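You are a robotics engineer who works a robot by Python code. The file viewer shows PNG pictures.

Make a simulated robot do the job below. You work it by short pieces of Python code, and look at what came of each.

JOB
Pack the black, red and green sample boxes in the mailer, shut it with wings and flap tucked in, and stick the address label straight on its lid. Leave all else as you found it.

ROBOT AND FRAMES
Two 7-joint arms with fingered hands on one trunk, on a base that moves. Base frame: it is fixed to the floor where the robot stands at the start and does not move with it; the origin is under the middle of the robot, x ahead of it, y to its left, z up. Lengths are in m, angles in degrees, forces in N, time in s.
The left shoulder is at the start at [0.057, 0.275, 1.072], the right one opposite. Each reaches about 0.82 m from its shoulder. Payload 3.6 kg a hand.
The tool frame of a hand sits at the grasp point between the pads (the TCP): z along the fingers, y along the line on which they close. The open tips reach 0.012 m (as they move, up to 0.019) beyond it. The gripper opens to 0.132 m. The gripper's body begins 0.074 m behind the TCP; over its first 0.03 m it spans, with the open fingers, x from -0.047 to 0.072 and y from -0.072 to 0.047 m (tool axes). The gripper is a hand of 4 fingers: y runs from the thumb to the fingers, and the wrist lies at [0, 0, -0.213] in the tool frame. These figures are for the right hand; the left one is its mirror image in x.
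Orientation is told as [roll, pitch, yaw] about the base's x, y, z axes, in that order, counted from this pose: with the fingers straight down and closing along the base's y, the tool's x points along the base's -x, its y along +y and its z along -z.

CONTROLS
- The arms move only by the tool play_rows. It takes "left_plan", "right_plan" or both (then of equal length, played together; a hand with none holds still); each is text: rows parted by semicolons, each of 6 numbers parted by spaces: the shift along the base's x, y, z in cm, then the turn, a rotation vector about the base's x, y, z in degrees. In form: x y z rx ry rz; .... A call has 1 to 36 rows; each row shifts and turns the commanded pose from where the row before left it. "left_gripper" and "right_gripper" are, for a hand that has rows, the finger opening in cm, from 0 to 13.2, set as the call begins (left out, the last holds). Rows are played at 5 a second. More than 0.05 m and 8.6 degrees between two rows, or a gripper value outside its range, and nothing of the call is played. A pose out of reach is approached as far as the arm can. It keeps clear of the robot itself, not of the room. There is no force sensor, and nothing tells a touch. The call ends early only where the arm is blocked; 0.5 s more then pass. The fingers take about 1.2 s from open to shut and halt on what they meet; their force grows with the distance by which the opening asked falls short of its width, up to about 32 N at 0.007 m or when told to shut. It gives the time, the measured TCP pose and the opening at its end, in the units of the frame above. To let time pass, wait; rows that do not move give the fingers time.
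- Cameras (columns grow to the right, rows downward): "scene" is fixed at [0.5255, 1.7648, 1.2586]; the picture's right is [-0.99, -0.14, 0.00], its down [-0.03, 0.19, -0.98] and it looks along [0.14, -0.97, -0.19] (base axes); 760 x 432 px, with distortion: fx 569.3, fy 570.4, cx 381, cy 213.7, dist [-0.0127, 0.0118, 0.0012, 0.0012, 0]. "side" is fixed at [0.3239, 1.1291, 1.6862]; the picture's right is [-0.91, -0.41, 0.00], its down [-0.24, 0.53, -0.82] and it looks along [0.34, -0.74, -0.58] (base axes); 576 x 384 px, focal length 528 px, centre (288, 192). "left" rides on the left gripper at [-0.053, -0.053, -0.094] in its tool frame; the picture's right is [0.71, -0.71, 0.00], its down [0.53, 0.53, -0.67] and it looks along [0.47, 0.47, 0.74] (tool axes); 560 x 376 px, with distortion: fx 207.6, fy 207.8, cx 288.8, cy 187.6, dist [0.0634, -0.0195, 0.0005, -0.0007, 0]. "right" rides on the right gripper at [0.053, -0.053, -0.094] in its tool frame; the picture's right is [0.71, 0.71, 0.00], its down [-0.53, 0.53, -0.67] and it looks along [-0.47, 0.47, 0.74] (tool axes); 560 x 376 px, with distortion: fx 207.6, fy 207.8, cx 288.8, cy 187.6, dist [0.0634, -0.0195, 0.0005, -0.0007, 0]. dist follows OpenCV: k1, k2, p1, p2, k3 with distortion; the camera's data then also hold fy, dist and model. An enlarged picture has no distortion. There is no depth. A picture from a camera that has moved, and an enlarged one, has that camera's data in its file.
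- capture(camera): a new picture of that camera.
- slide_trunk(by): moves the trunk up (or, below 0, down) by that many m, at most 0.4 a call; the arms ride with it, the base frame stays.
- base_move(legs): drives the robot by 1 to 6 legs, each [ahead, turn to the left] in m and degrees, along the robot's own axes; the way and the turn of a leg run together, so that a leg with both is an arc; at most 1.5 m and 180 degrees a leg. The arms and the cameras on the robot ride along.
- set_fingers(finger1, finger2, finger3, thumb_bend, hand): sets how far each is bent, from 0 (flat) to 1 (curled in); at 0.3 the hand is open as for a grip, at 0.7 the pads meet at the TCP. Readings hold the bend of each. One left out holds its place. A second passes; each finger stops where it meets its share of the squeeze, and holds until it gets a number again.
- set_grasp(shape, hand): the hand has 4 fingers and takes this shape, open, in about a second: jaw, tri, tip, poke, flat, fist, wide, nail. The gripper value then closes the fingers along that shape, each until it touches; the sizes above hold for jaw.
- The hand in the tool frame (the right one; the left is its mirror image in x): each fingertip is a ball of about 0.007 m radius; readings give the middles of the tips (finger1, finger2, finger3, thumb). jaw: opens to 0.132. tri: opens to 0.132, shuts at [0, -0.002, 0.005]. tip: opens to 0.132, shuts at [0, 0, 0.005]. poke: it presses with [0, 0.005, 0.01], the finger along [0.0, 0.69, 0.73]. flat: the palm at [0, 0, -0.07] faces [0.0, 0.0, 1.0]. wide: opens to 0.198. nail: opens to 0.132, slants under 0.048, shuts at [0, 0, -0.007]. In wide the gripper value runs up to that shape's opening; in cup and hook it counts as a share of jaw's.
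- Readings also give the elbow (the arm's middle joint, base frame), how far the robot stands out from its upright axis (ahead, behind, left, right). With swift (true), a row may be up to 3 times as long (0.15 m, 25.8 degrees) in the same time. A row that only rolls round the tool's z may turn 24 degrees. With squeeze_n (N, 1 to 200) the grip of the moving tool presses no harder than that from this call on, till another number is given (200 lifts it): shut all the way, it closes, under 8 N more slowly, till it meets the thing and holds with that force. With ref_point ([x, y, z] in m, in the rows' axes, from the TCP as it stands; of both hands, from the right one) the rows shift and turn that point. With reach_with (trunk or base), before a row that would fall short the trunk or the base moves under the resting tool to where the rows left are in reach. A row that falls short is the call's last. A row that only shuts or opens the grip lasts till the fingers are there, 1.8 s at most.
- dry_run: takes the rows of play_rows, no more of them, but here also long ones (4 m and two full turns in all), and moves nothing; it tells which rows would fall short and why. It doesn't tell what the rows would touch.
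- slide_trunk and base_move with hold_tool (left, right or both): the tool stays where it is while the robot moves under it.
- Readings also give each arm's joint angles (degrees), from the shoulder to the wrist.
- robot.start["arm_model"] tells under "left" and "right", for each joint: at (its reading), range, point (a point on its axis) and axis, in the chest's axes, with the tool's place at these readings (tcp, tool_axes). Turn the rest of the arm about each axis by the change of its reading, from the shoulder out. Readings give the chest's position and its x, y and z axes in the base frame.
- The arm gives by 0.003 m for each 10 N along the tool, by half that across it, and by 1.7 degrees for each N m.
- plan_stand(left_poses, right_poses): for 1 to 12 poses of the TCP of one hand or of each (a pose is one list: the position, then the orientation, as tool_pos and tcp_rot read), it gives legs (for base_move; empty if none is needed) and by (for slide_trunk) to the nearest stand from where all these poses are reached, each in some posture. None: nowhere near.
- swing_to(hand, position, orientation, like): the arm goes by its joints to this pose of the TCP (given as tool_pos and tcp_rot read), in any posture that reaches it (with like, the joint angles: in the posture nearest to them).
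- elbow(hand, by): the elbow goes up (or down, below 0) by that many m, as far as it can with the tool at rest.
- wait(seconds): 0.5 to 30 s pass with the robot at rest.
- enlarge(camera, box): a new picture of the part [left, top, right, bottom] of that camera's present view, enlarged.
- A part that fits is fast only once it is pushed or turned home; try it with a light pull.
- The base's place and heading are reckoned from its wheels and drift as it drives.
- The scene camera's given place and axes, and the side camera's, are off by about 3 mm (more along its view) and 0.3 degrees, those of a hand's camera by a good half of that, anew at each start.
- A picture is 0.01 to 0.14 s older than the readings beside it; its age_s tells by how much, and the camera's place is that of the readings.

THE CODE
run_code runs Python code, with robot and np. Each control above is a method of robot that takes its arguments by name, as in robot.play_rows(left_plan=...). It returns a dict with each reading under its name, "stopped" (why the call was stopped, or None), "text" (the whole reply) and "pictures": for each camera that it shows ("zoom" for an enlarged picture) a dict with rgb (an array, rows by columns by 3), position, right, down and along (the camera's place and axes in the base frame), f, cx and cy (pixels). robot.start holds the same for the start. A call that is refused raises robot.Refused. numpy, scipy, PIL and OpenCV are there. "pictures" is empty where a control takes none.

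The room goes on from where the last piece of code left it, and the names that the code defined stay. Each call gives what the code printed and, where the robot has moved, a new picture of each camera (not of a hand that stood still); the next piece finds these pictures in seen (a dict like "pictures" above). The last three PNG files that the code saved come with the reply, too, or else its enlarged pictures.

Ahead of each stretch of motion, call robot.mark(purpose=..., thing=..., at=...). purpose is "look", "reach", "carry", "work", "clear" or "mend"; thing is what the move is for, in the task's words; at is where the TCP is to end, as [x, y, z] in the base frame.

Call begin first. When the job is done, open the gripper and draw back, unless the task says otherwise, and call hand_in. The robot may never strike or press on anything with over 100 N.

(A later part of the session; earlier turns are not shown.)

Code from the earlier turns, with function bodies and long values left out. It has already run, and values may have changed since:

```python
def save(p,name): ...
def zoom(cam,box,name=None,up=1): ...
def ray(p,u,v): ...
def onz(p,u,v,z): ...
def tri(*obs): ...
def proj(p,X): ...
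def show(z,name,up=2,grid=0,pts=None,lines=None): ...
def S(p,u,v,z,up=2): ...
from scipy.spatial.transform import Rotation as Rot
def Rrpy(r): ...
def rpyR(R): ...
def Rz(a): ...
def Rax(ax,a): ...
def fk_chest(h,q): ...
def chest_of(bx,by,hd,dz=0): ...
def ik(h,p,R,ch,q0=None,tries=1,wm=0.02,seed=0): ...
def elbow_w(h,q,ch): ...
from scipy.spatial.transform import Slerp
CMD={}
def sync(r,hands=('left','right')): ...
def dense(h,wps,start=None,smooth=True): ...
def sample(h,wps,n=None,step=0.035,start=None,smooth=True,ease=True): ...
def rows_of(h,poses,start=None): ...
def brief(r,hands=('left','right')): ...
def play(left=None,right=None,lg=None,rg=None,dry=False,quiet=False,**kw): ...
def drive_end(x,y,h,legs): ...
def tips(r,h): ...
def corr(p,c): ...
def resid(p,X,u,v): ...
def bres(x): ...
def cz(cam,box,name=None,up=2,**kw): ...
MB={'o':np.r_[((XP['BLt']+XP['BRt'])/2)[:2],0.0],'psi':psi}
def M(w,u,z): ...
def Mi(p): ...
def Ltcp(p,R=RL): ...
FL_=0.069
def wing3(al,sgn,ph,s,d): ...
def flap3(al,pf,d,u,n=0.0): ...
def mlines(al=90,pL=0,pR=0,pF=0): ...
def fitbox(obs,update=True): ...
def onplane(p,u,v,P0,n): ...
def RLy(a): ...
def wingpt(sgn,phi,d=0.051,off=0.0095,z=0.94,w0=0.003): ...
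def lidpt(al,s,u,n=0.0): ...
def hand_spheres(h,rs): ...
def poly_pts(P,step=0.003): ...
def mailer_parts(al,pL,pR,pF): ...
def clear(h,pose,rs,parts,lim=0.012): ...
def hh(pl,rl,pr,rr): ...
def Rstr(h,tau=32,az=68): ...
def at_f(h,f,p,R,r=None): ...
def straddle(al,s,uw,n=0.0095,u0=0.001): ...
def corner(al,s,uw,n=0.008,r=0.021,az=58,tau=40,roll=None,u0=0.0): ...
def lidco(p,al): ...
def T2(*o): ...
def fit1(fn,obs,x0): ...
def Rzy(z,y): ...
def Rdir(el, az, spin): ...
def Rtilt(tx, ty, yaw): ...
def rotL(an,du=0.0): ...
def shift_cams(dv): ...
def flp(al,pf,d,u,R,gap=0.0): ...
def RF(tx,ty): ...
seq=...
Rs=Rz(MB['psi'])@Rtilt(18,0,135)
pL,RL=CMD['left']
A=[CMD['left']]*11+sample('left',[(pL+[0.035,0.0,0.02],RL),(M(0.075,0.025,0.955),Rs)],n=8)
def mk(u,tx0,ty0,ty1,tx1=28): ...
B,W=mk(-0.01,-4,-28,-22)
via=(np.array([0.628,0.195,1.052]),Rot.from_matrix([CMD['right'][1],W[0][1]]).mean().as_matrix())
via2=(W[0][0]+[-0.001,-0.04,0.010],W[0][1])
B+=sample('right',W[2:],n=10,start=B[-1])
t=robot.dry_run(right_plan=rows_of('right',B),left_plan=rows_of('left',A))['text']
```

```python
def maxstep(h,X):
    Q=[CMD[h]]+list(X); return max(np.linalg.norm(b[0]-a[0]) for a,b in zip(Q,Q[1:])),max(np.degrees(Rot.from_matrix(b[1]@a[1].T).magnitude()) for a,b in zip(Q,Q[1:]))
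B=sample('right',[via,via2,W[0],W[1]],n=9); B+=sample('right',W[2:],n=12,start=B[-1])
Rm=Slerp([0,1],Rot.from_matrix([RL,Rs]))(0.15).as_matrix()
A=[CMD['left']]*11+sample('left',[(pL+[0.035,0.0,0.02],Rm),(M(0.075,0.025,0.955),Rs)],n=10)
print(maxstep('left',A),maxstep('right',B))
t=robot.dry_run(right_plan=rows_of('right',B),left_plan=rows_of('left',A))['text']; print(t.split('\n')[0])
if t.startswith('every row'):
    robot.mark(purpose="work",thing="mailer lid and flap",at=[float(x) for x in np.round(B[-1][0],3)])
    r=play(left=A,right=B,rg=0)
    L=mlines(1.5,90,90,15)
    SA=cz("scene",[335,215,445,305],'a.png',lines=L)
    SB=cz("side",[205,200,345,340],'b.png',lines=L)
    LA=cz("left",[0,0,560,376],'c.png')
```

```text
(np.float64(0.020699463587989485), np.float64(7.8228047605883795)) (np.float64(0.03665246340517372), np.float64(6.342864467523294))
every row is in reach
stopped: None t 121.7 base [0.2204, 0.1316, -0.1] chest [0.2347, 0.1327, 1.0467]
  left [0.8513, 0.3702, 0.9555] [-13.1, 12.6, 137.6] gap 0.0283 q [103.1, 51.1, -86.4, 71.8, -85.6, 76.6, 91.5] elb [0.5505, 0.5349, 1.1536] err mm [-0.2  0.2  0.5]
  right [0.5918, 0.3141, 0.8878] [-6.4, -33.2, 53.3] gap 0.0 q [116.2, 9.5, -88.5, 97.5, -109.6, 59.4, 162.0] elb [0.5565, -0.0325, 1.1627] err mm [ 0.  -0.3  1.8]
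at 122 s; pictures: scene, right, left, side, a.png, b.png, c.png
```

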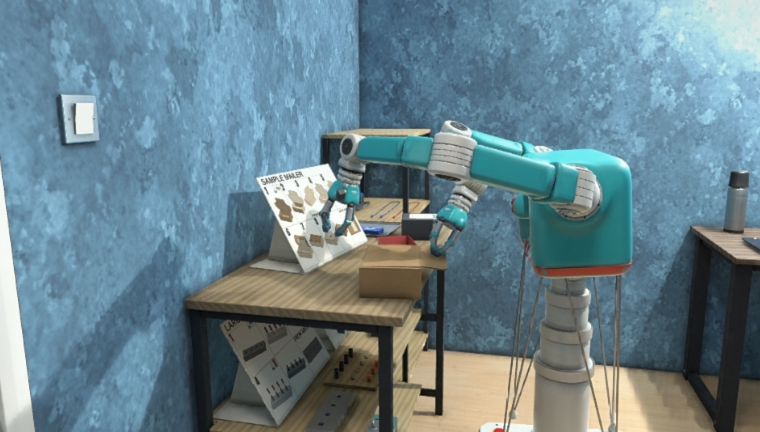

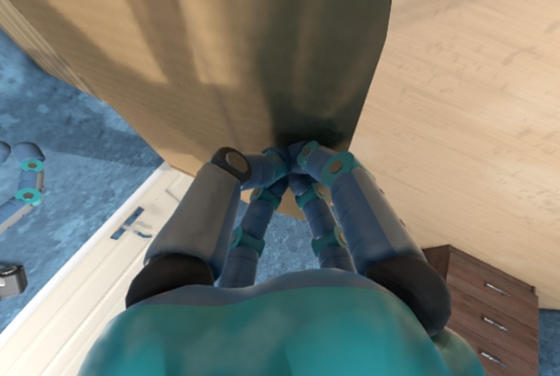

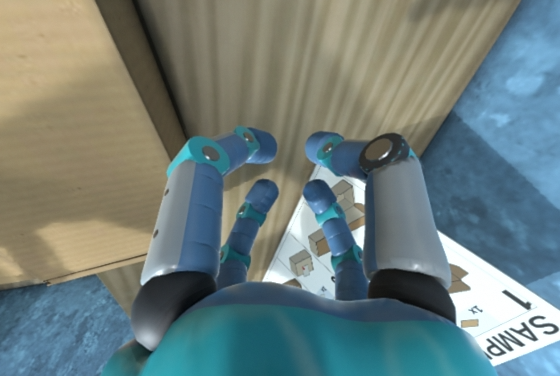

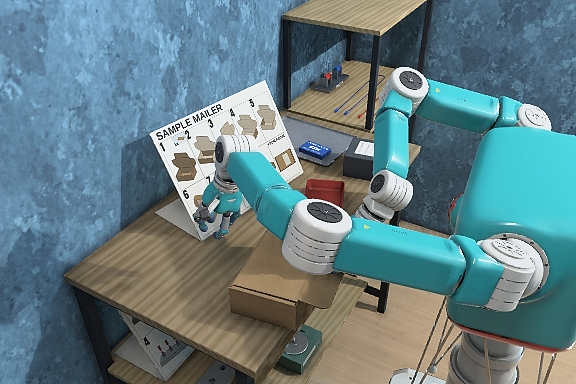

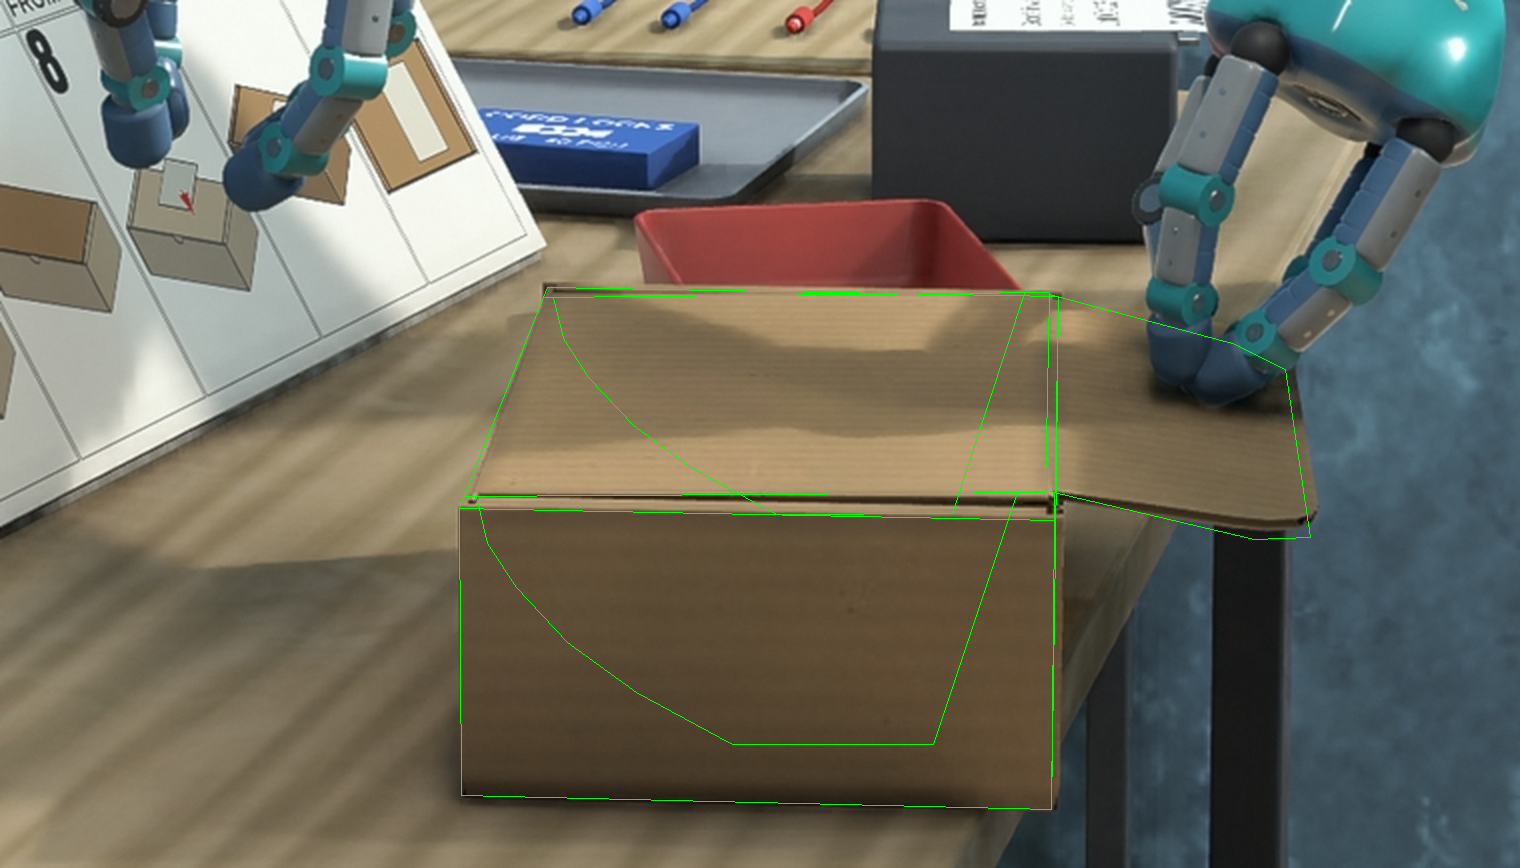

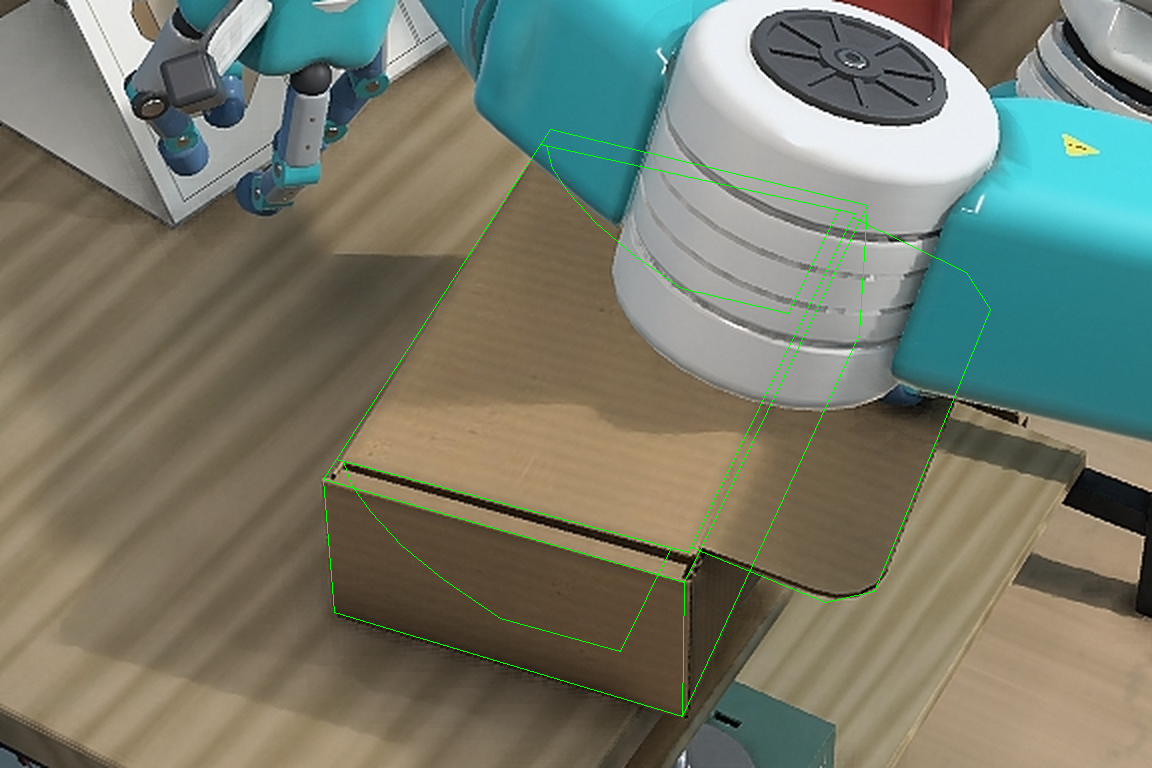

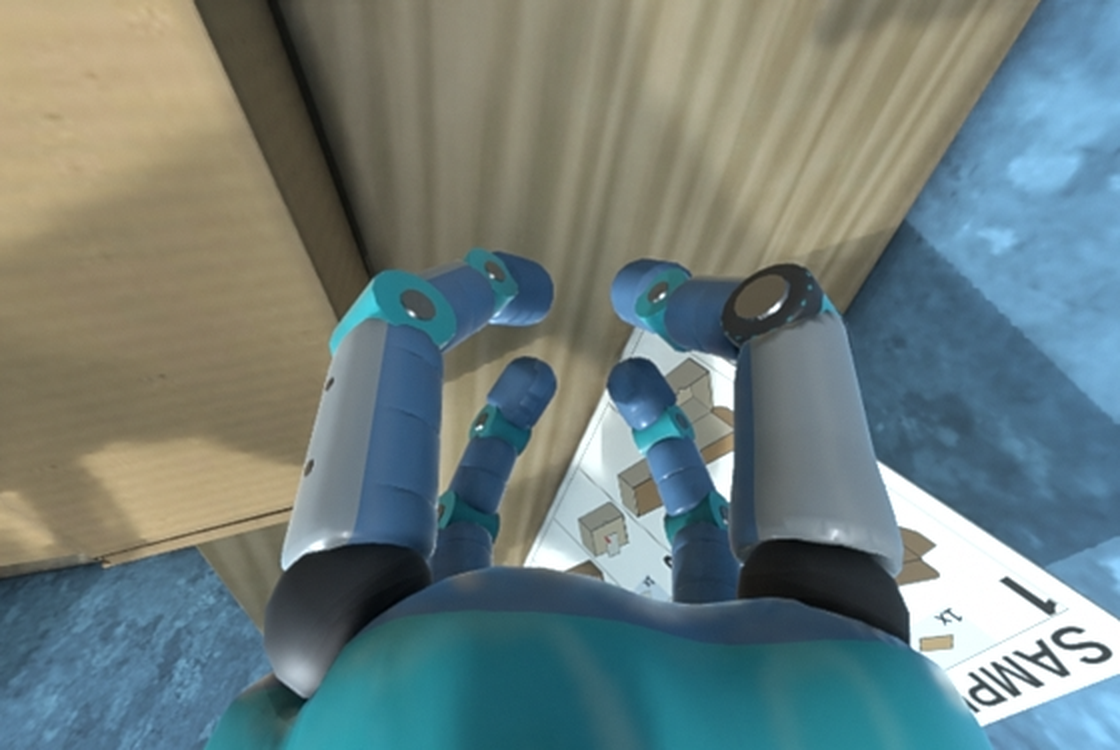

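```python
def wallgap(al,pf):
    C=flap3(al,pf,0,0,0); n=flap3(al,pf,0,0,1)-C; return (C-M(-.1485,0,.875))@n-0.0015
from scipy.optimize import brentq
for al in(1.5,2,3,4,5,6,8,10,12,16,20,24,28):
    print(al,round(brentq(lambda pf:wallgap(al,pf),0,130),1),end='; ')
print()
o0=MB['o'].copy(); wh=Rz(MB['psi'])@np.array([1,0,0.]); G=0.04
def RF(tx,ty,yaw=47): return Rz(MB['psi'])@Rtilt(tx,ty,yaw)
seq=[(1.5,28,.038,0.0,RF(31,-22,49)),(1.8,40,.038,0.008,RF(35,-22,51)),(2.2,48,.038,0.024,RF(39,-22,53)),(2.8,56,.038,0.038,RF(43,-22,55)),(3.8,66,.038,0.0405,RF(46,-22,57)),(5.5,75,.038,0.041,RF(48,-22,58))]
W=[]
for al,pf,d,g,R in seq:
    MB['o']=o0+g*wh; P=flp(al,pf,d,-0.01,R); W.append(P)
    print(al,pf,round(wallgap(al,pf)*1000,1),np.round(P[0],4),clear('right',P,0.007,mailer_parts(al,90,90,pf),0.012))
MB['o']=o0
B=[CMD['right']]*2+sample('right',W,n=14)
Pstop=(M(0.058+G,-0.005,0.881),Rs)
A=sample('left',[(M(0.058+G-0.004,0.002,0.925),Rs),Pstop],n=7)
print(maxstep('left',A),maxstep('right',B))
play(left=A,right=B,dry=True)
ch=chest_of(0.2204,0.1316,-0.1); q=r['right_joint angles']
for P in W: q,e,mg=ik('right',P[0],P[1],ch,q,wm=0.0); print(np.round(q))
```

```text
1.5 38.7; 2 49.8; 3 62.9; 4 70.2; 5 74.9; 6 78.3; 8 82.9; 10 86.1; 12 88.6; 16 92.4; 20 95.6; 24 98.3; 28 100.8; 
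1.5 28 0.8 [0.5923 0.3145 0.8761] {'f1link-flap': 1.7, 'f1tip-flap': -0.5, 'f2link-flap': 6.6, 'f2tip-flap': 2.8, 'f3link-flap': 7.6, 'f3tip-flap': 3.5, 'thlink-flap': 2.8, 'thtip-flap': 0.3}
1.8 40 0.5 [0.6023 0.3153 0.8689] {'f1link-flap': 2.6, 'f1tip-flap': 0.0, 'f2link-flap': 7.3, 'f2tip-flap': 3.2, 'f3link-flap': 6.5, 'f3tip-flap': 2.6, 'thlink-flap': 1.8, 'thtip-flap': -0.4}
2.2 48 0.5 [0.6202 0.3166 0.8651] {'f1link-flap': 3.3, 'f1tip-flap': 0.6, 'f2link-flap': 7.8, 'f2tip-flap': 3.6, 'f3link-flap': 6.2, 'f3tip-flap': 2.5, 'thlink-flap': 1.7, 'thtip-flap': -0.4}
2.8 56 0.6 [0.6366 0.3179 0.8623] {'f1link-flap': 4.0, 'f1tip-flap': 1.1, 'f2link-flap': 8.3, 'f2tip-flap': 3.9, 'f3link-flap': 5.9, 'f3tip-flap': 2.4, 'thlink-flap': 1.6, 'thtip-flap': -0.4}
3.8 66 0.5 [0.6427 0.3184 0.8602] {'f1link-flap': 5.1, 'f1tip-flap': 2.0, 'f2link-flap': 9.3, 'f2tip-flap': 4.8, 'f3link-flap': 5.6, 'f3tip-flap': 2.3, 'thlink-flap': 1.4, 'thtip-flap': -0.5}
5.5 75 0.4 [0.6468 0.3188 0.8612] {'thlink-lid': 11.4, 'f1link-flap': 6.0, 'f1tip-flap': 2.9, 'f2link-flap': 10.2, 'f2tip-flap': 5.6, 'f3link-flap': 5.2, 'f3tip-flap': 2.3, 'thlink-flap': 1.1, 'thtip-flap': -0.5, 'f3tip-front': 11.6, 'thlink-front': 9.1, 'thtip-front': 8.9}
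(np.float64(0.014335085361688277), np.float64(5.33647333532496e-15)) (np.float64(0.00893004220248652), np.float64(2.208177665824765))
every row is in reach
left fingertips at the last pose, as now bent (base frame): [[0.863, 0.355, 0.871], [0.865, 0.326, 0.871], [0.893, 0.328, 0.88], [0.891, 0.357, 0.88]]
right fingertips at the last pose, as now bent (base frame): [[0.65, 0.316, 0.854], [0.648, 0.322, 0.855], [0.651, 0.323, 0.861], [0.652, 0.317, 0.86]]
[ 116.    7.  -90.   98. -115.   61.  164.]
[ 116.    6.  -92.   97. -119.   62.  165.]
[ 116.    4.  -94.   95. -123.   63.  164.]
[ 116.    3.  -96.   93. -126.   64.  163.]
[ 116.    2.  -98.   93. -128.   65.  163.]
[ 117.    1.  -99.   92. -130.   65.  163.]
at 122 s; pictures: scene, side
```

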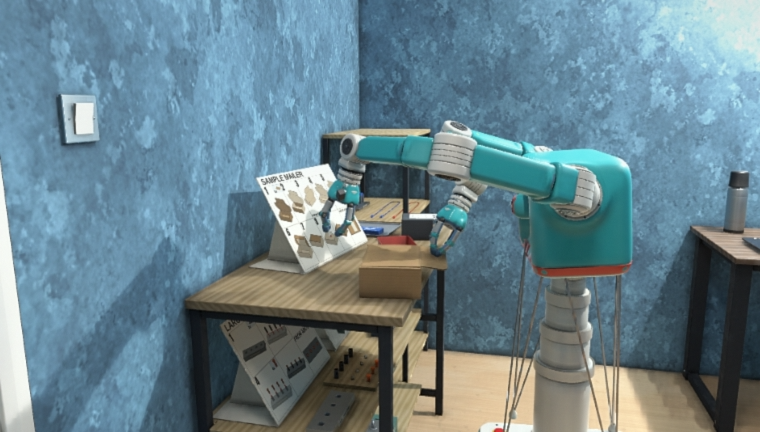

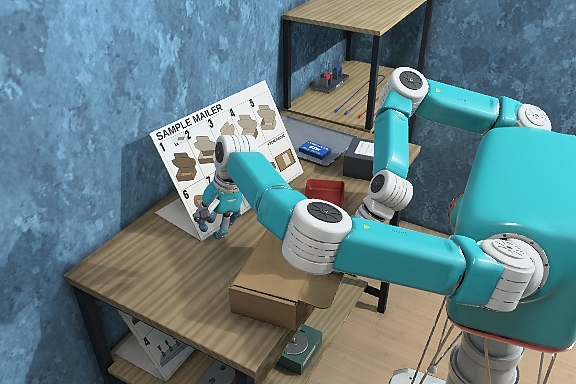

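```python
seq=[(1.5,28,.037,0.0,RF(31,-22,49)),(1.9,40,.036,0.008,RF(35,-22,51)),(2.3,47,.0355,0.024,RF(39,-22,53)),(3.0,55,.035,0.039,RF(43,-22,55))]
W=[]
for al,pf,d,g,R in seq:
    MB['o']=o0+g*wh; W.append(flp(al,pf,d,-0.01,R))
MB['o']=o0
B=[CMD['right']]*1+sample('right',W,n=11)
robot.mark(purpose="work",thing="mailer flap",at=[float(x) for x in np.round(B[-1][0],3)])
r=play(left=A,right=B,lg=13.2)
MB['o']=o0+0.039*wh
L=mlines(3,90,90,55)
SA=cz("scene",[325,215,435,305],'a.png',lines=L)
SB=cz("side",[190,200,330,340],'b.png',lines=L)
LA=cz("left",[0,0,560,376],'c.png',lines=L)
```

```text
stopped: None t 124.6 base [0.2204, 0.1316, -0.1] chest [0.2341, 0.1323, 1.0467]
  left [0.8775, 0.341, 0.8817] [-12.9, 12.8, 138.1] gap 0.131 q [98.7, 42.1, -90.3, 63.4, -87.0, 69.3, 92.0] elb [0.5723, 0.4975, 1.1159] err mm [ 0.9 -0.8  0.7]
  right [0.6355, 0.3189, 0.8668] [-28.0, -37.4, 69.1] gap 0.0 q [109.8, 4.3, -90.2, 93.7, -129.4, 69.1, 157.6] elb [0.5601, -0.0174, 1.1155] err mm [-3.5  0.8  1. ]
at 125 s; pictures: scene, right, left, side, a.png, b.png, c.png
```

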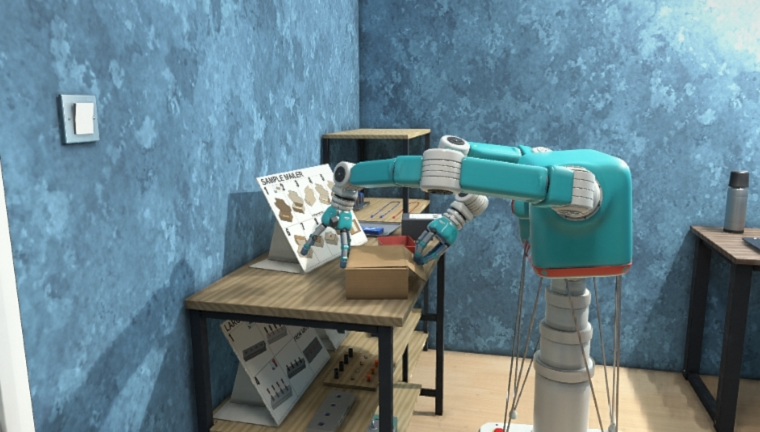

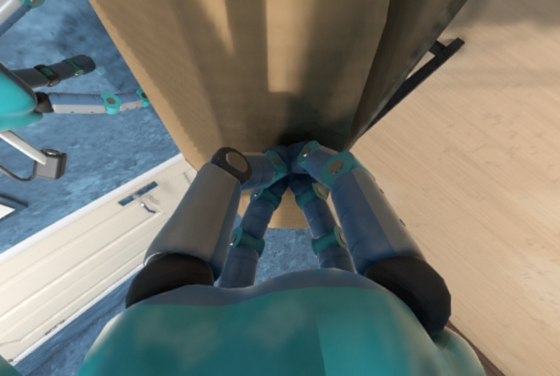

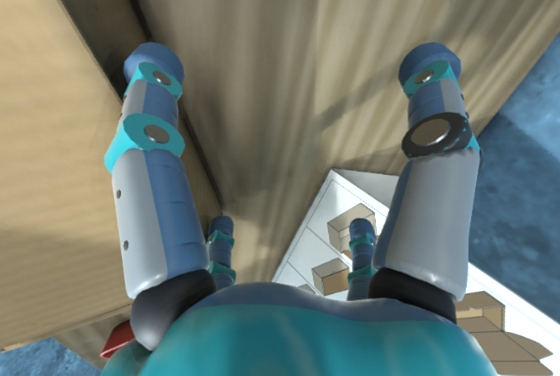

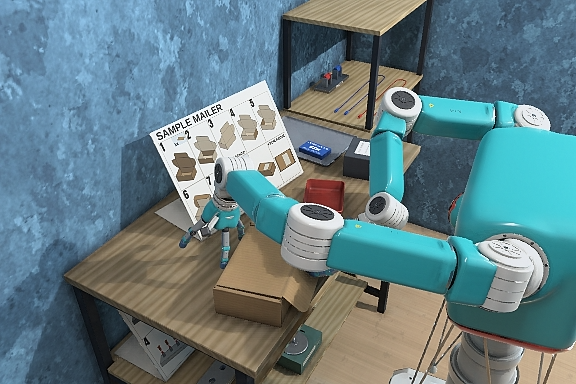

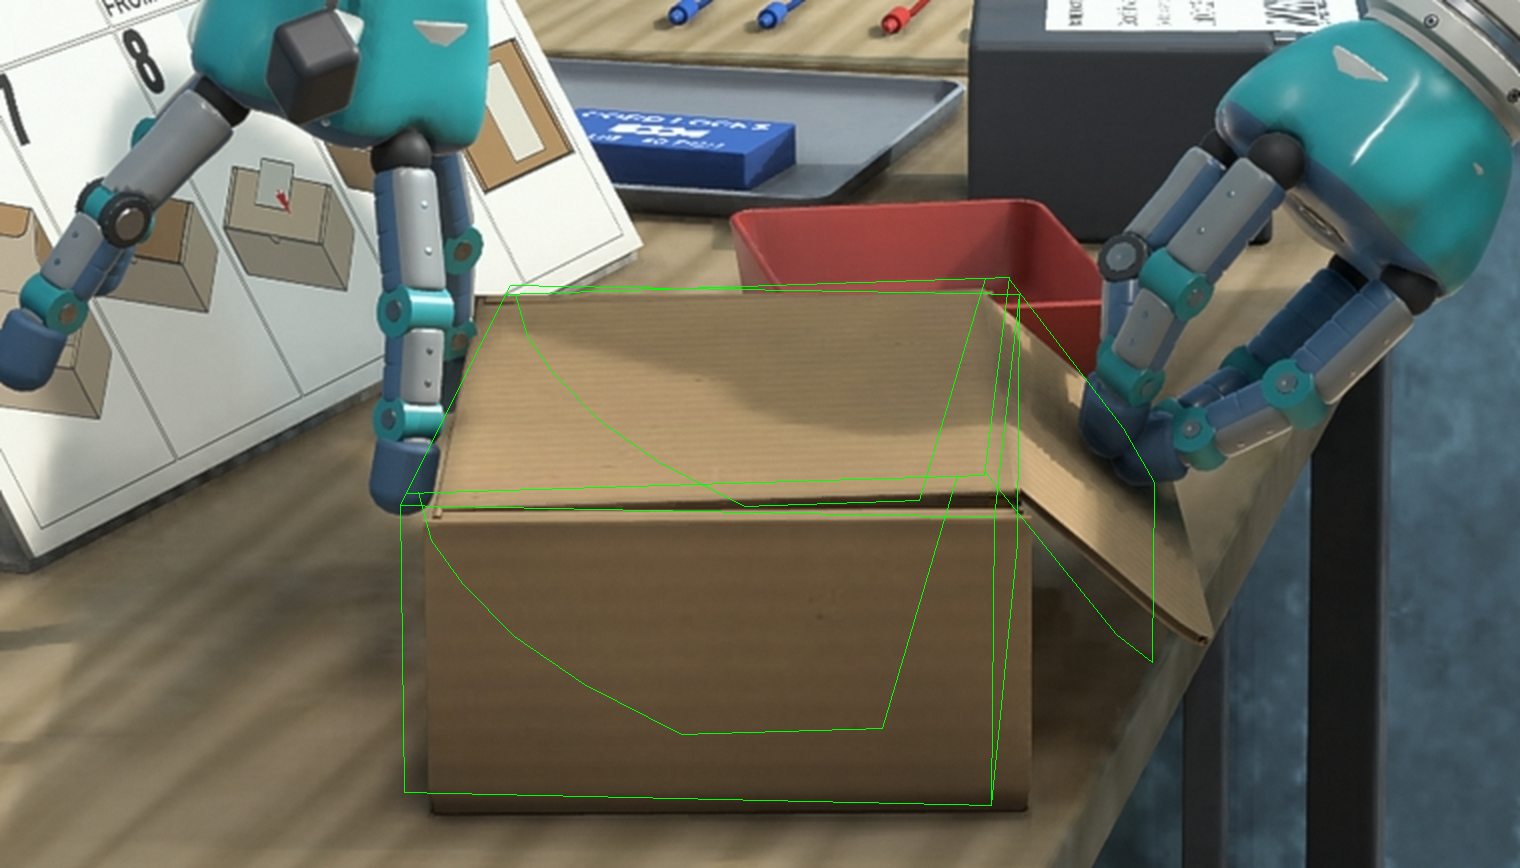

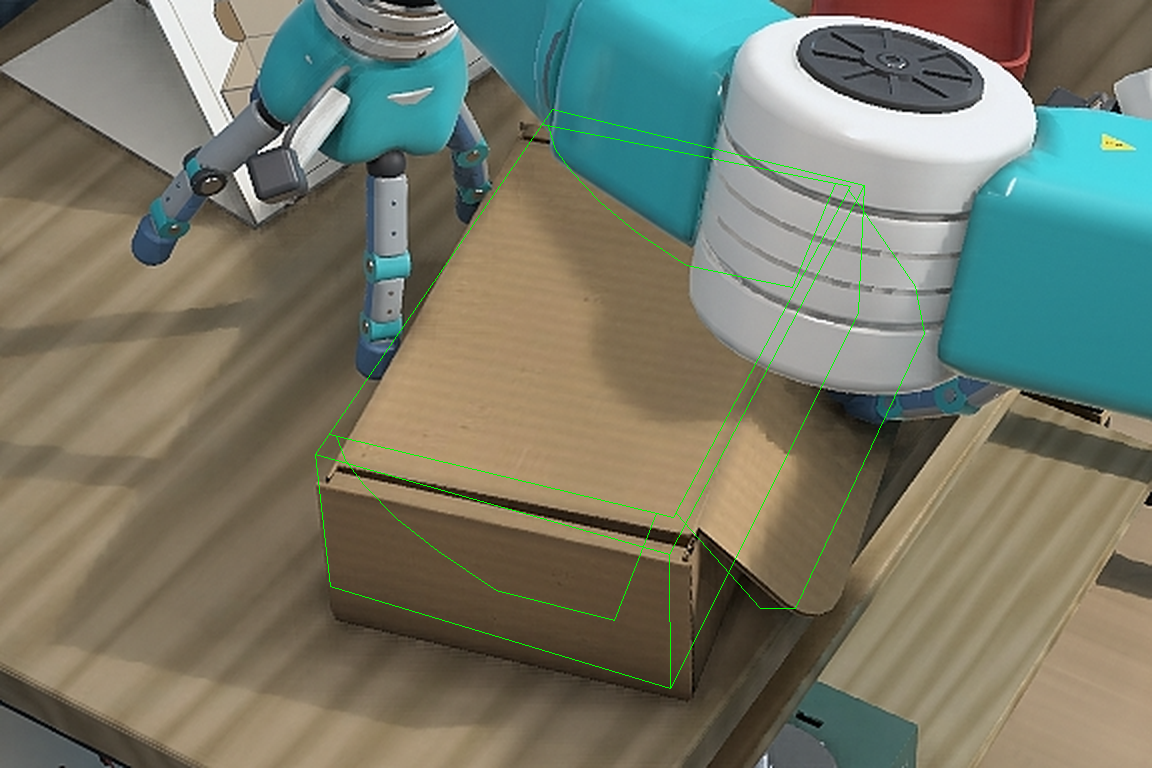

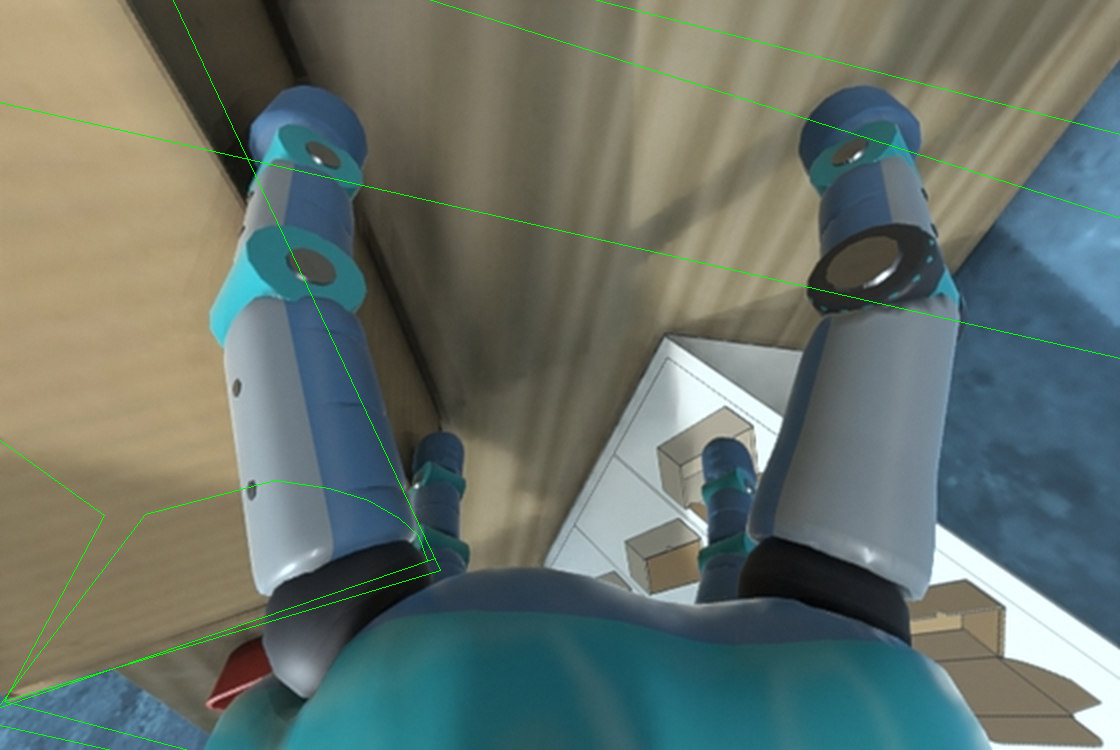

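```python
fitbox([('FLt',SA,1031,516),('FLb',SA,1028,810),('BLt',SA,424,519),('BLb',SA,431,814),('BRt',SA,475,296),('BRt',SB,521,122),('BLt',SB,318,484),('BLb',SB,332,618),('FLt',SB,691,563),('FLb',SB,690,699),('BRb',LA,443,420)])
x=fit1(None,[(lambda x:lidpt(x[0],x[2],.102,.001),SA,1021,488),(lambda x:lidpt(x[0],x[2],.102,.001),SB,699,530),(lambda x:lidpt(x[0],x[2],-.102,.001),SA,986,291),(lambda x:flap3(x[0],x[1],FL_,.084,0),SA,1208,641)],[2,42,.146])
for h in('left','right'): print(h,[np.round(Mi(t),4) for t in tips(r,h)])
print(r['left_fingertips'],r['right_fingertips'],FL_)
def flco(p,al,pf):
    C=flap3(al,pf,0,0,0); return np.array([(p-C)@(flap3(al,pf,1,0,0)-C),Mi(p)[1],(p-C)@(flap3(al,pf,0,0,1)-C)])
print([np.round(flco(t,x[0],x[1]),4) for t in tips(r,'right')])
L=mlines(x[0],90,90,x[1])
SA=cz("scene",[370,225,440,295],'a.png',lines=L)
```

```text
pose [0.8161 0.3558 8.4747] res [0.8 0.3 0.7 0.9 1.7 2.3 0.4 1.2 0.7 0.3 1.5]
[ 1.4703 43.3825  0.1476] [0.6 0.8 0.4 1.4]
left [array([0.0149, 0.0309, 0.8605]), array([ 0.0087, -0.072 ,  0.8595]), array([ 0.1052, -0.0784,  0.8933]), array([0.1122, 0.0249, 0.8929])]
right [array([-0.1824, -0.0117,  0.8592]), array([-0.183 , -0.005 ,  0.8607]), array([-0.1784, -0.0053,  0.8664]), array([-0.1781, -0.0117,  0.8655])]
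[[-0.0728, 0.0, 0.0053], [0.0004, 0.0725, 0.0068], [0.0727, 0.0, 0.0047], [-0.0006, -0.0731, 0.0048]] [[0.0052, 0.0005, 0.006], [-0.0001, 0.0049, 0.0062], [-0.0051, -0.0003, 0.0052], [-0.0003, -0.0046, 0.0045]] 0.069
[array([ 0.0402, -0.0117,  0.0099]), array([ 0.0396, -0.005 ,  0.0113]), array([ 0.0325, -0.0053,  0.0125]), array([ 0.0327, -0.0117,  0.0116])]
at 125 s; pictures: a.png
```

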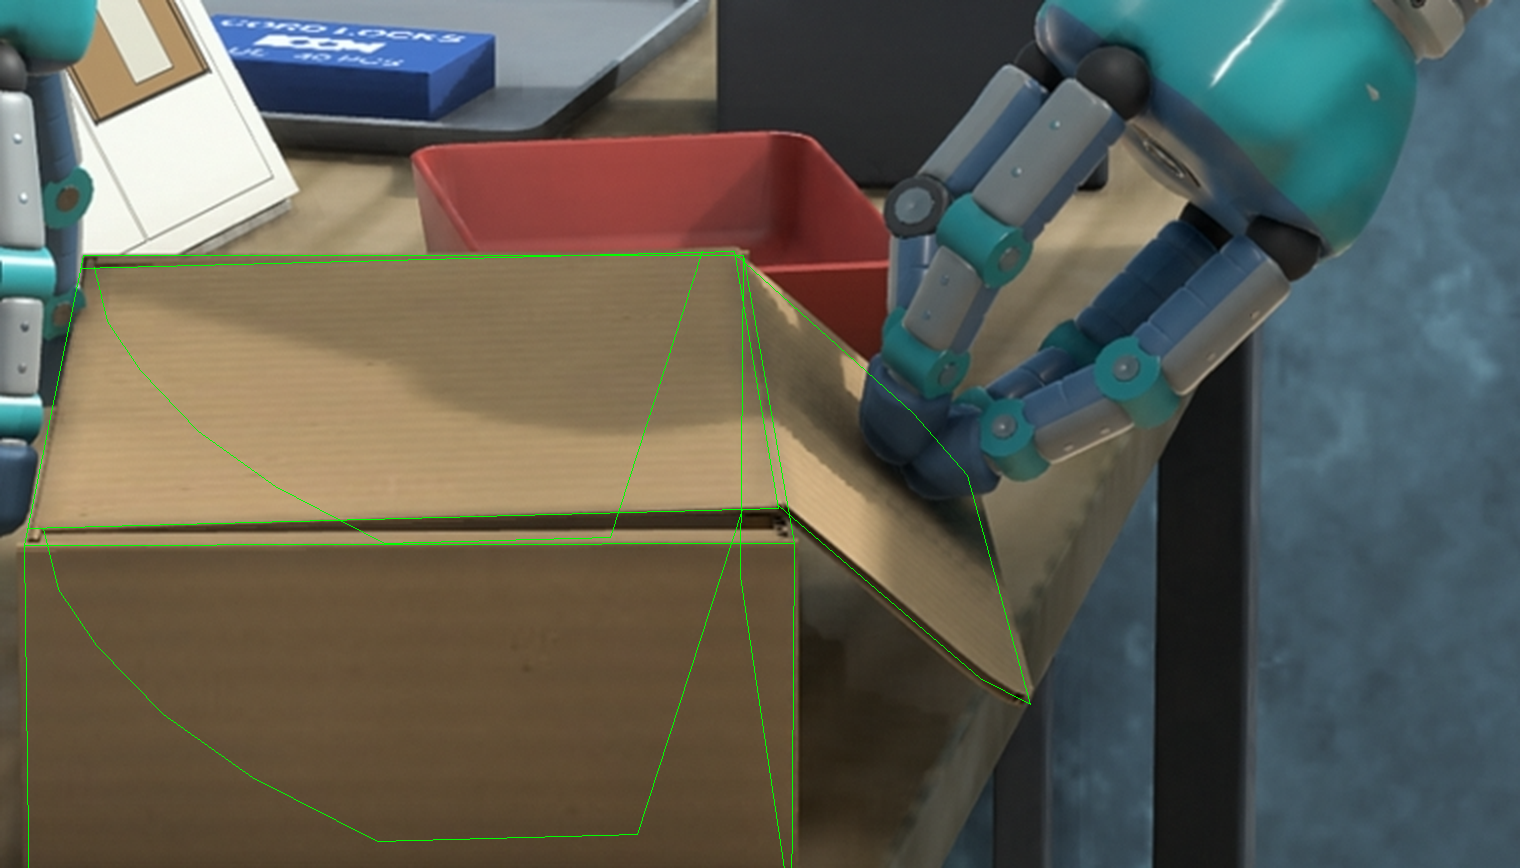

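```python
TIP0=np.array([[.005,0,0],[0,.005,0],[-.005,0,0],[0,-.005,0]]); LL=0.1465
def flp(al,pf,d,u,R,gap=0.0):
    p=flap3(al,pf,d,u,0.0015); n=flap3(al,pf,d,u,1.0015)-p
    h=((TIP0@R.T)@(-n)).max()+0.0083+gap
    return (p+n*h-R@np.array([0,0,0.0055]),R)
def RF(tx,ty,yaw=47): return Rz(4.1)@Rtilt(tx,ty,yaw)
pL,RL=CMD['left']; f2=pL+RL@np.array([0,0.073,0.0055])
A=[at_f('left','f2',f2,Rz(a)@RL,0.073) for a in(1.2,2.4,3.4)]
seq=[(2.6,58,.035,RF(45,-22,56)),(4.5,71,.034,RF(47,-22,57)),(7,79,.0335,RF(49,-22,58)),(12,86.5,.033,RF(50,-22,59)),(16,90.5,.033,RF(50,-22,59))]
W=[flp(al,pf,d,-0.009,R) for al,pf,d,R in seq]
print(np.round(CMD['right'][0],4))
for (al,pf,d,R),P in zip(seq,W): print(al,pf,round(wallgap(al,pf)*1000,1),np.round(P[0],4),clear('right',P,0.005,mailer_parts(al,90,90,pf),0.006))
B=[CMD['right']]+sample('right',W,n=9)
t=robot.dry_run(right_plan=rows_of('right',B))['text']; print(t.split('\n')[0])
if t.startswith('every row'):
    robot.mark(purpose="work",thing="mailer flap",at=[float(x) for x in np.round(B[-1][0],3)])
    r=play(left=A,right=B)
    L=mlines(16,90,90,90)
    SA=cz("scene",[335,220,435,305],'a.png',lines=L)
    SB=cz("side",[190,200,330,340],'b.png',lines=L)
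    RA=cz("right",[100,0,460,240],'c.png')
```

```text
[0.639  0.3181 0.8658]
2.6 58 0.5 [0.6404 0.3193 0.8629] {'f1link-flap': 4.5, 'f1tip-flap': 1.5, 'f2tip-flap': 3.0, 'f3link-flap': 5.3, 'f3tip-flap': 1.9, 'thlink-flap': 2.5, 'thtip-flap': 0.3}
4.5 71 0.8 [0.6453 0.3201 0.8636] {'f1link-flap': 6.0, 'f1tip-flap': 2.6, 'f2tip-flap': 4.0, 'f3link-flap': 4.6, 'f3tip-flap': 1.9, 'thlink-flap': 2.0, 'thtip-flap': 0.3}
7 79 1.1 [0.6484 0.3206 0.8681] {'f1tip-flap': 3.0, 'f2tip-flap': 4.4, 'f3link-flap': 4.4, 'f3tip-flap': 1.8, 'thlink-flap': 1.7, 'thtip-flap': 0.3}
12 86.5 1.6 [0.6517 0.3211 0.8803] {'f1tip-flap': 3.1, 'f2tip-flap': 4.5, 'f3link-flap': 4.3, 'f3tip-flap': 1.8, 'thlink-flap': 1.7, 'thtip-flap': 0.3, 'thtip-front': 4.9}
16 90.5 1.9 [0.6541 0.3215 0.8902] {'f1tip-flap': 3.1, 'f2tip-flap': 4.5, 'f3link-flap': 4.3, 'f3tip-flap': 1.8, 'thlink-flap': 1.7, 'thtip-flap': 0.3}
every row is in reach
stopped: None t 127.8 base [0.2204, 0.1316, -0.1] chest [0.2359, 0.1327, 1.0439]
  left [0.8727, 0.3426, 0.8801] [-12.9, 12.3, 140.8] gap 0.1311 q [99.1, 42.7, -90.5, 65.2, -87.8, 70.5, 96.0] elb [0.571, 0.4974, 1.1172] err mm [-0.6 -1.7 -0.9]
  right [0.6537, 0.3207, 0.8904] [-39.2, -36.7, 76.7] gap 0.0 q [105.3, 3.1, -84.4, 92.3, -137.8, 78.6, 148.4] elb [0.5631, -0.019, 1.0906] err mm [-0.4 -0.8  0.2]
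at 128 s; pictures: scene, right, left, side, a.png, b.png, c.png
```

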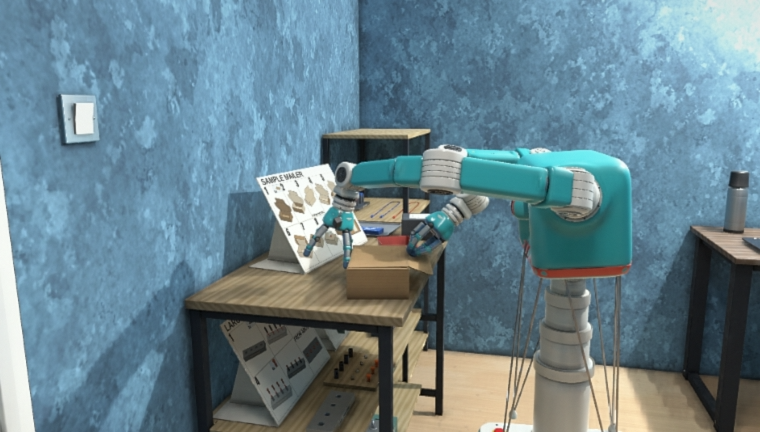

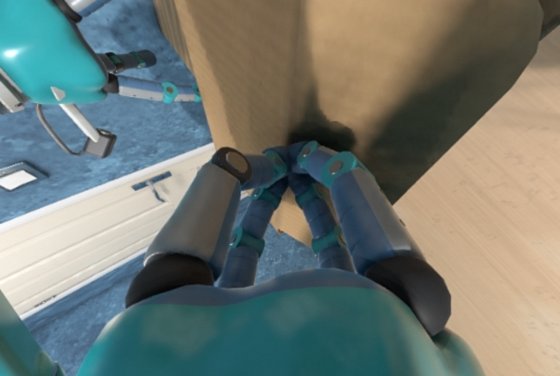

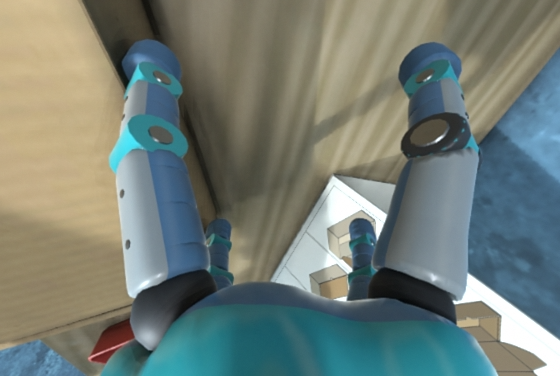

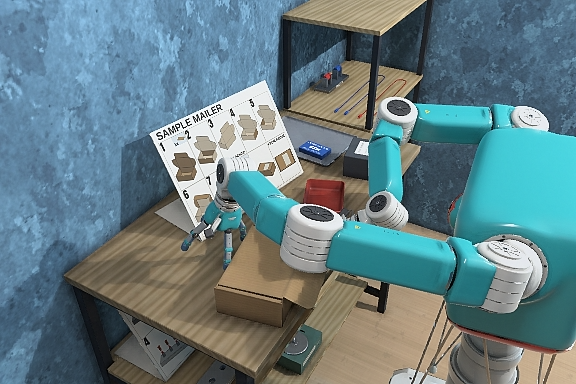

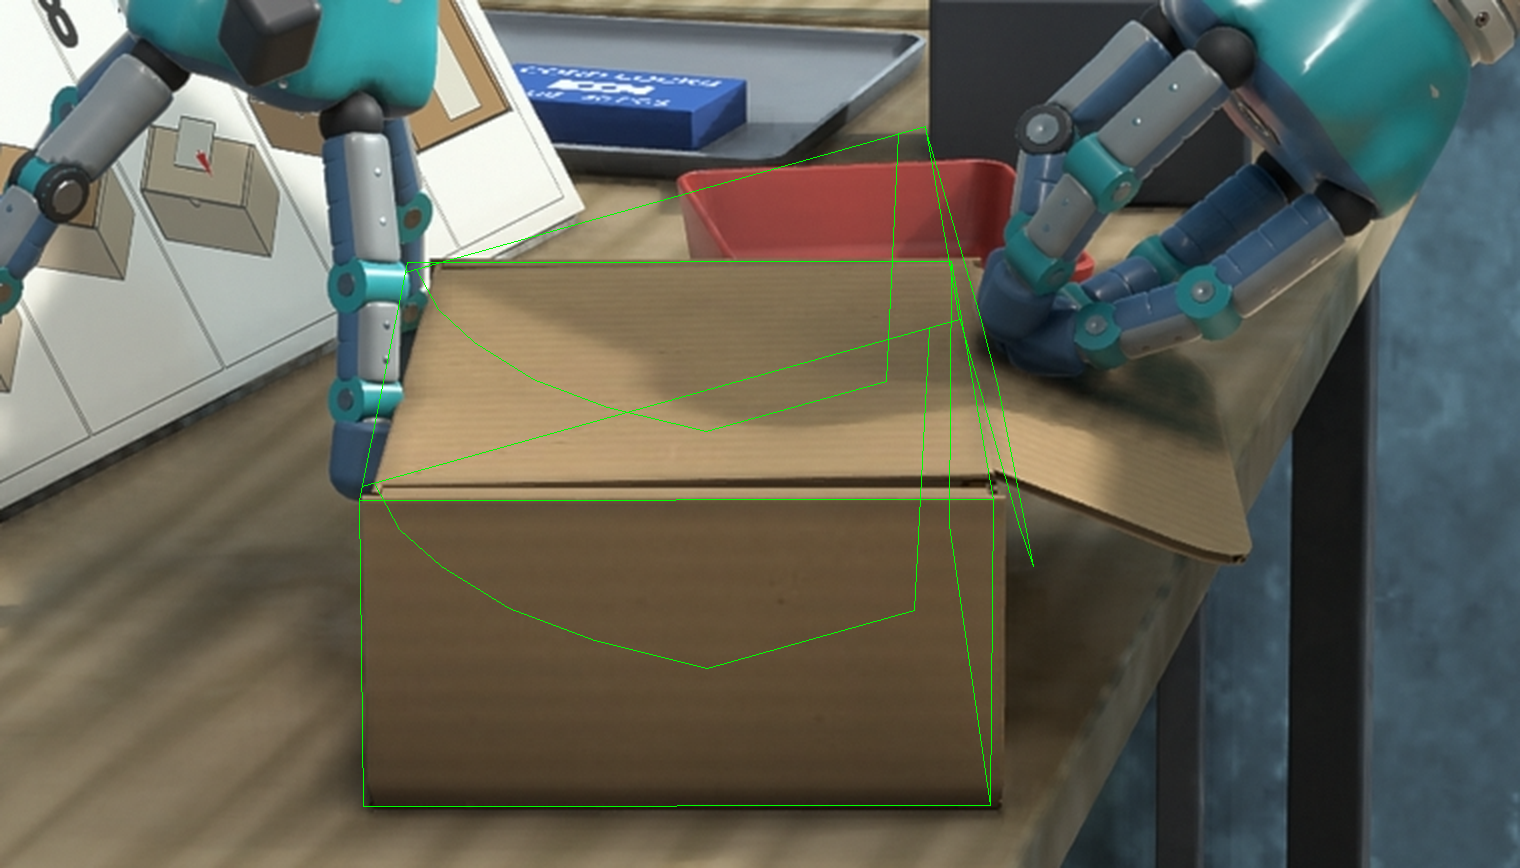

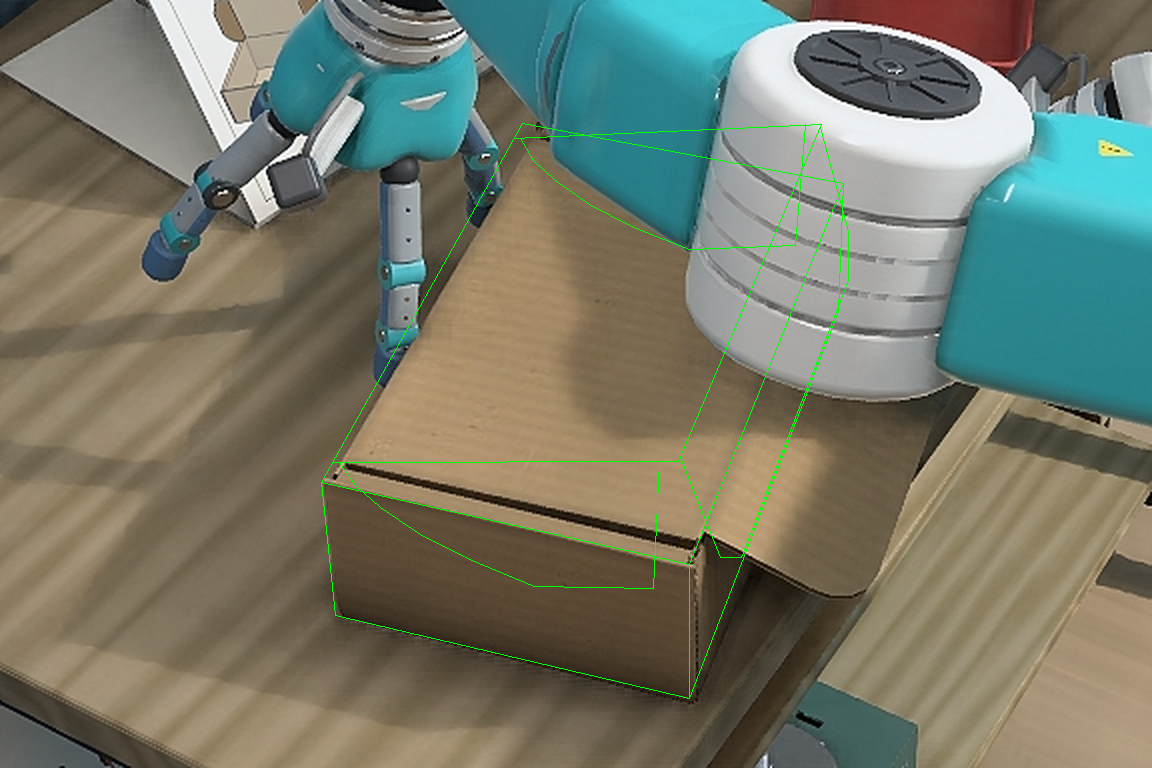

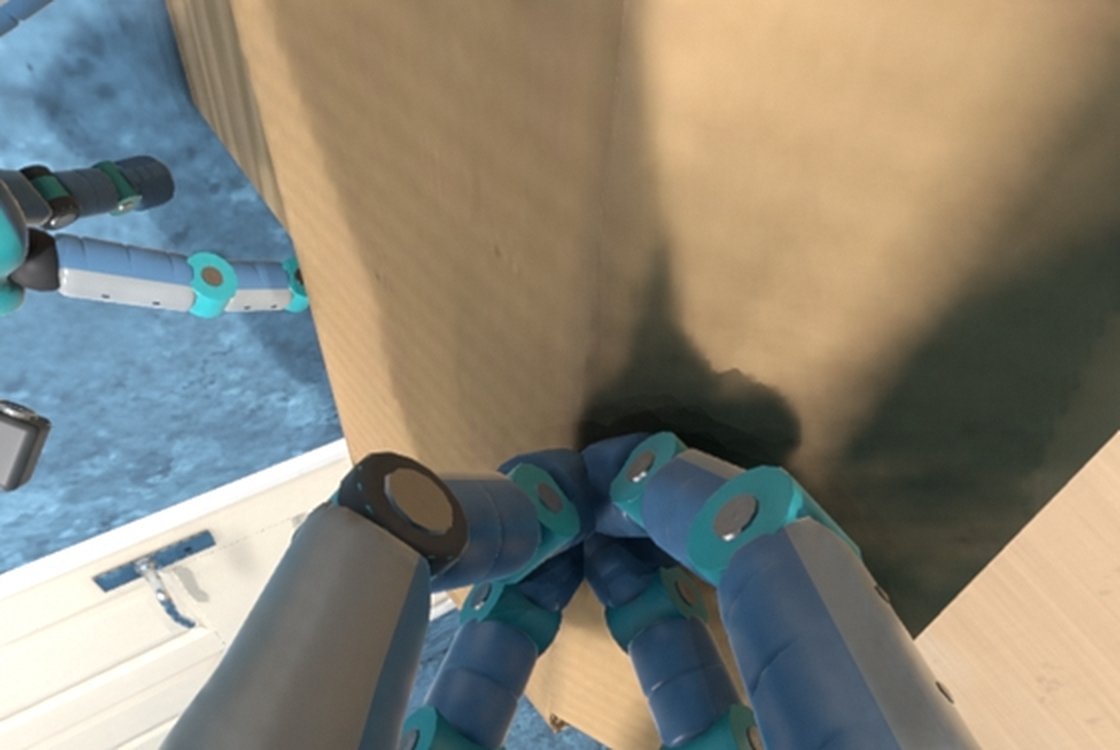

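```python
fitbox([('FLt',SA,1004,497),('FLb',SA,1000,808),('BLt',SA,361,496),('BLb',SA,368,808),('BRt',SA,431,260),('BRt',SB,537,123),('BLt',SB,324,481),('BLb',SB,337,616),('FLt',SB,697,566),('FLb',SB,695,702),('FRt',SA,979,259)])
x=fit1(None,[(lambda x:lidpt(x[0],x[2],.102,.0015),SA,997,470),(lambda x:lidpt(x[0],x[2],.102,.0015),SB,706,531),(lambda x:flap3(x[0],x[1],FL_,.084,0),SA,1243,559)],[2,22,.146])
for h in('left','right'): print(h,[np.round(Mi(t),4) for t in tips(r,h)])
print([np.round(flco(t,x[0],x[1]),4) for t in tips(r,'right')])
print(r['right_fingertips'])
Z1=cz("scene",[398,258,422,276],'a.png')
Z2=cz("side",[280,288,315,320],'b.png')
Z3=cz("scene",[338,252,362,276],'c.png')
```

```text
pose [0.8119 0.3528 7.1454] res [0.7 0.3 0.7 1.1 1.4 1.7 0.7 2.  1.5 0.3 1.4]
[ 1.2666 25.0083  0.1484] [1.4 0.8 2.3]
left [array([0.0109, 0.0358, 0.8592]), array([ 0.0109, -0.0691,  0.8593]), array([ 0.1095, -0.0691,  0.8911]), array([0.1093, 0.0344, 0.8913])]
right [array([-0.1582, -0.0145,  0.8833]), array([-0.1592, -0.0078,  0.8841]), array([-0.1554, -0.0075,  0.8904]), array([-0.1548, -0.0139,  0.8901])]
[array([ 0.0087, -0.0145,  0.0094]), array([ 0.0093, -0.0078,  0.0105]), array([ 0.0033, -0.0075,  0.0147]), array([ 0.0028, -0.0139,  0.0142])]
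[[0.0052, 0.0005, 0.006], [-0.0001, 0.0049, 0.0062], [-0.0051, -0.0003, 0.0052], [-0.0003, -0.0046, 0.0045]]
at 128 s; pictures: a.png, b.png, c.png
```

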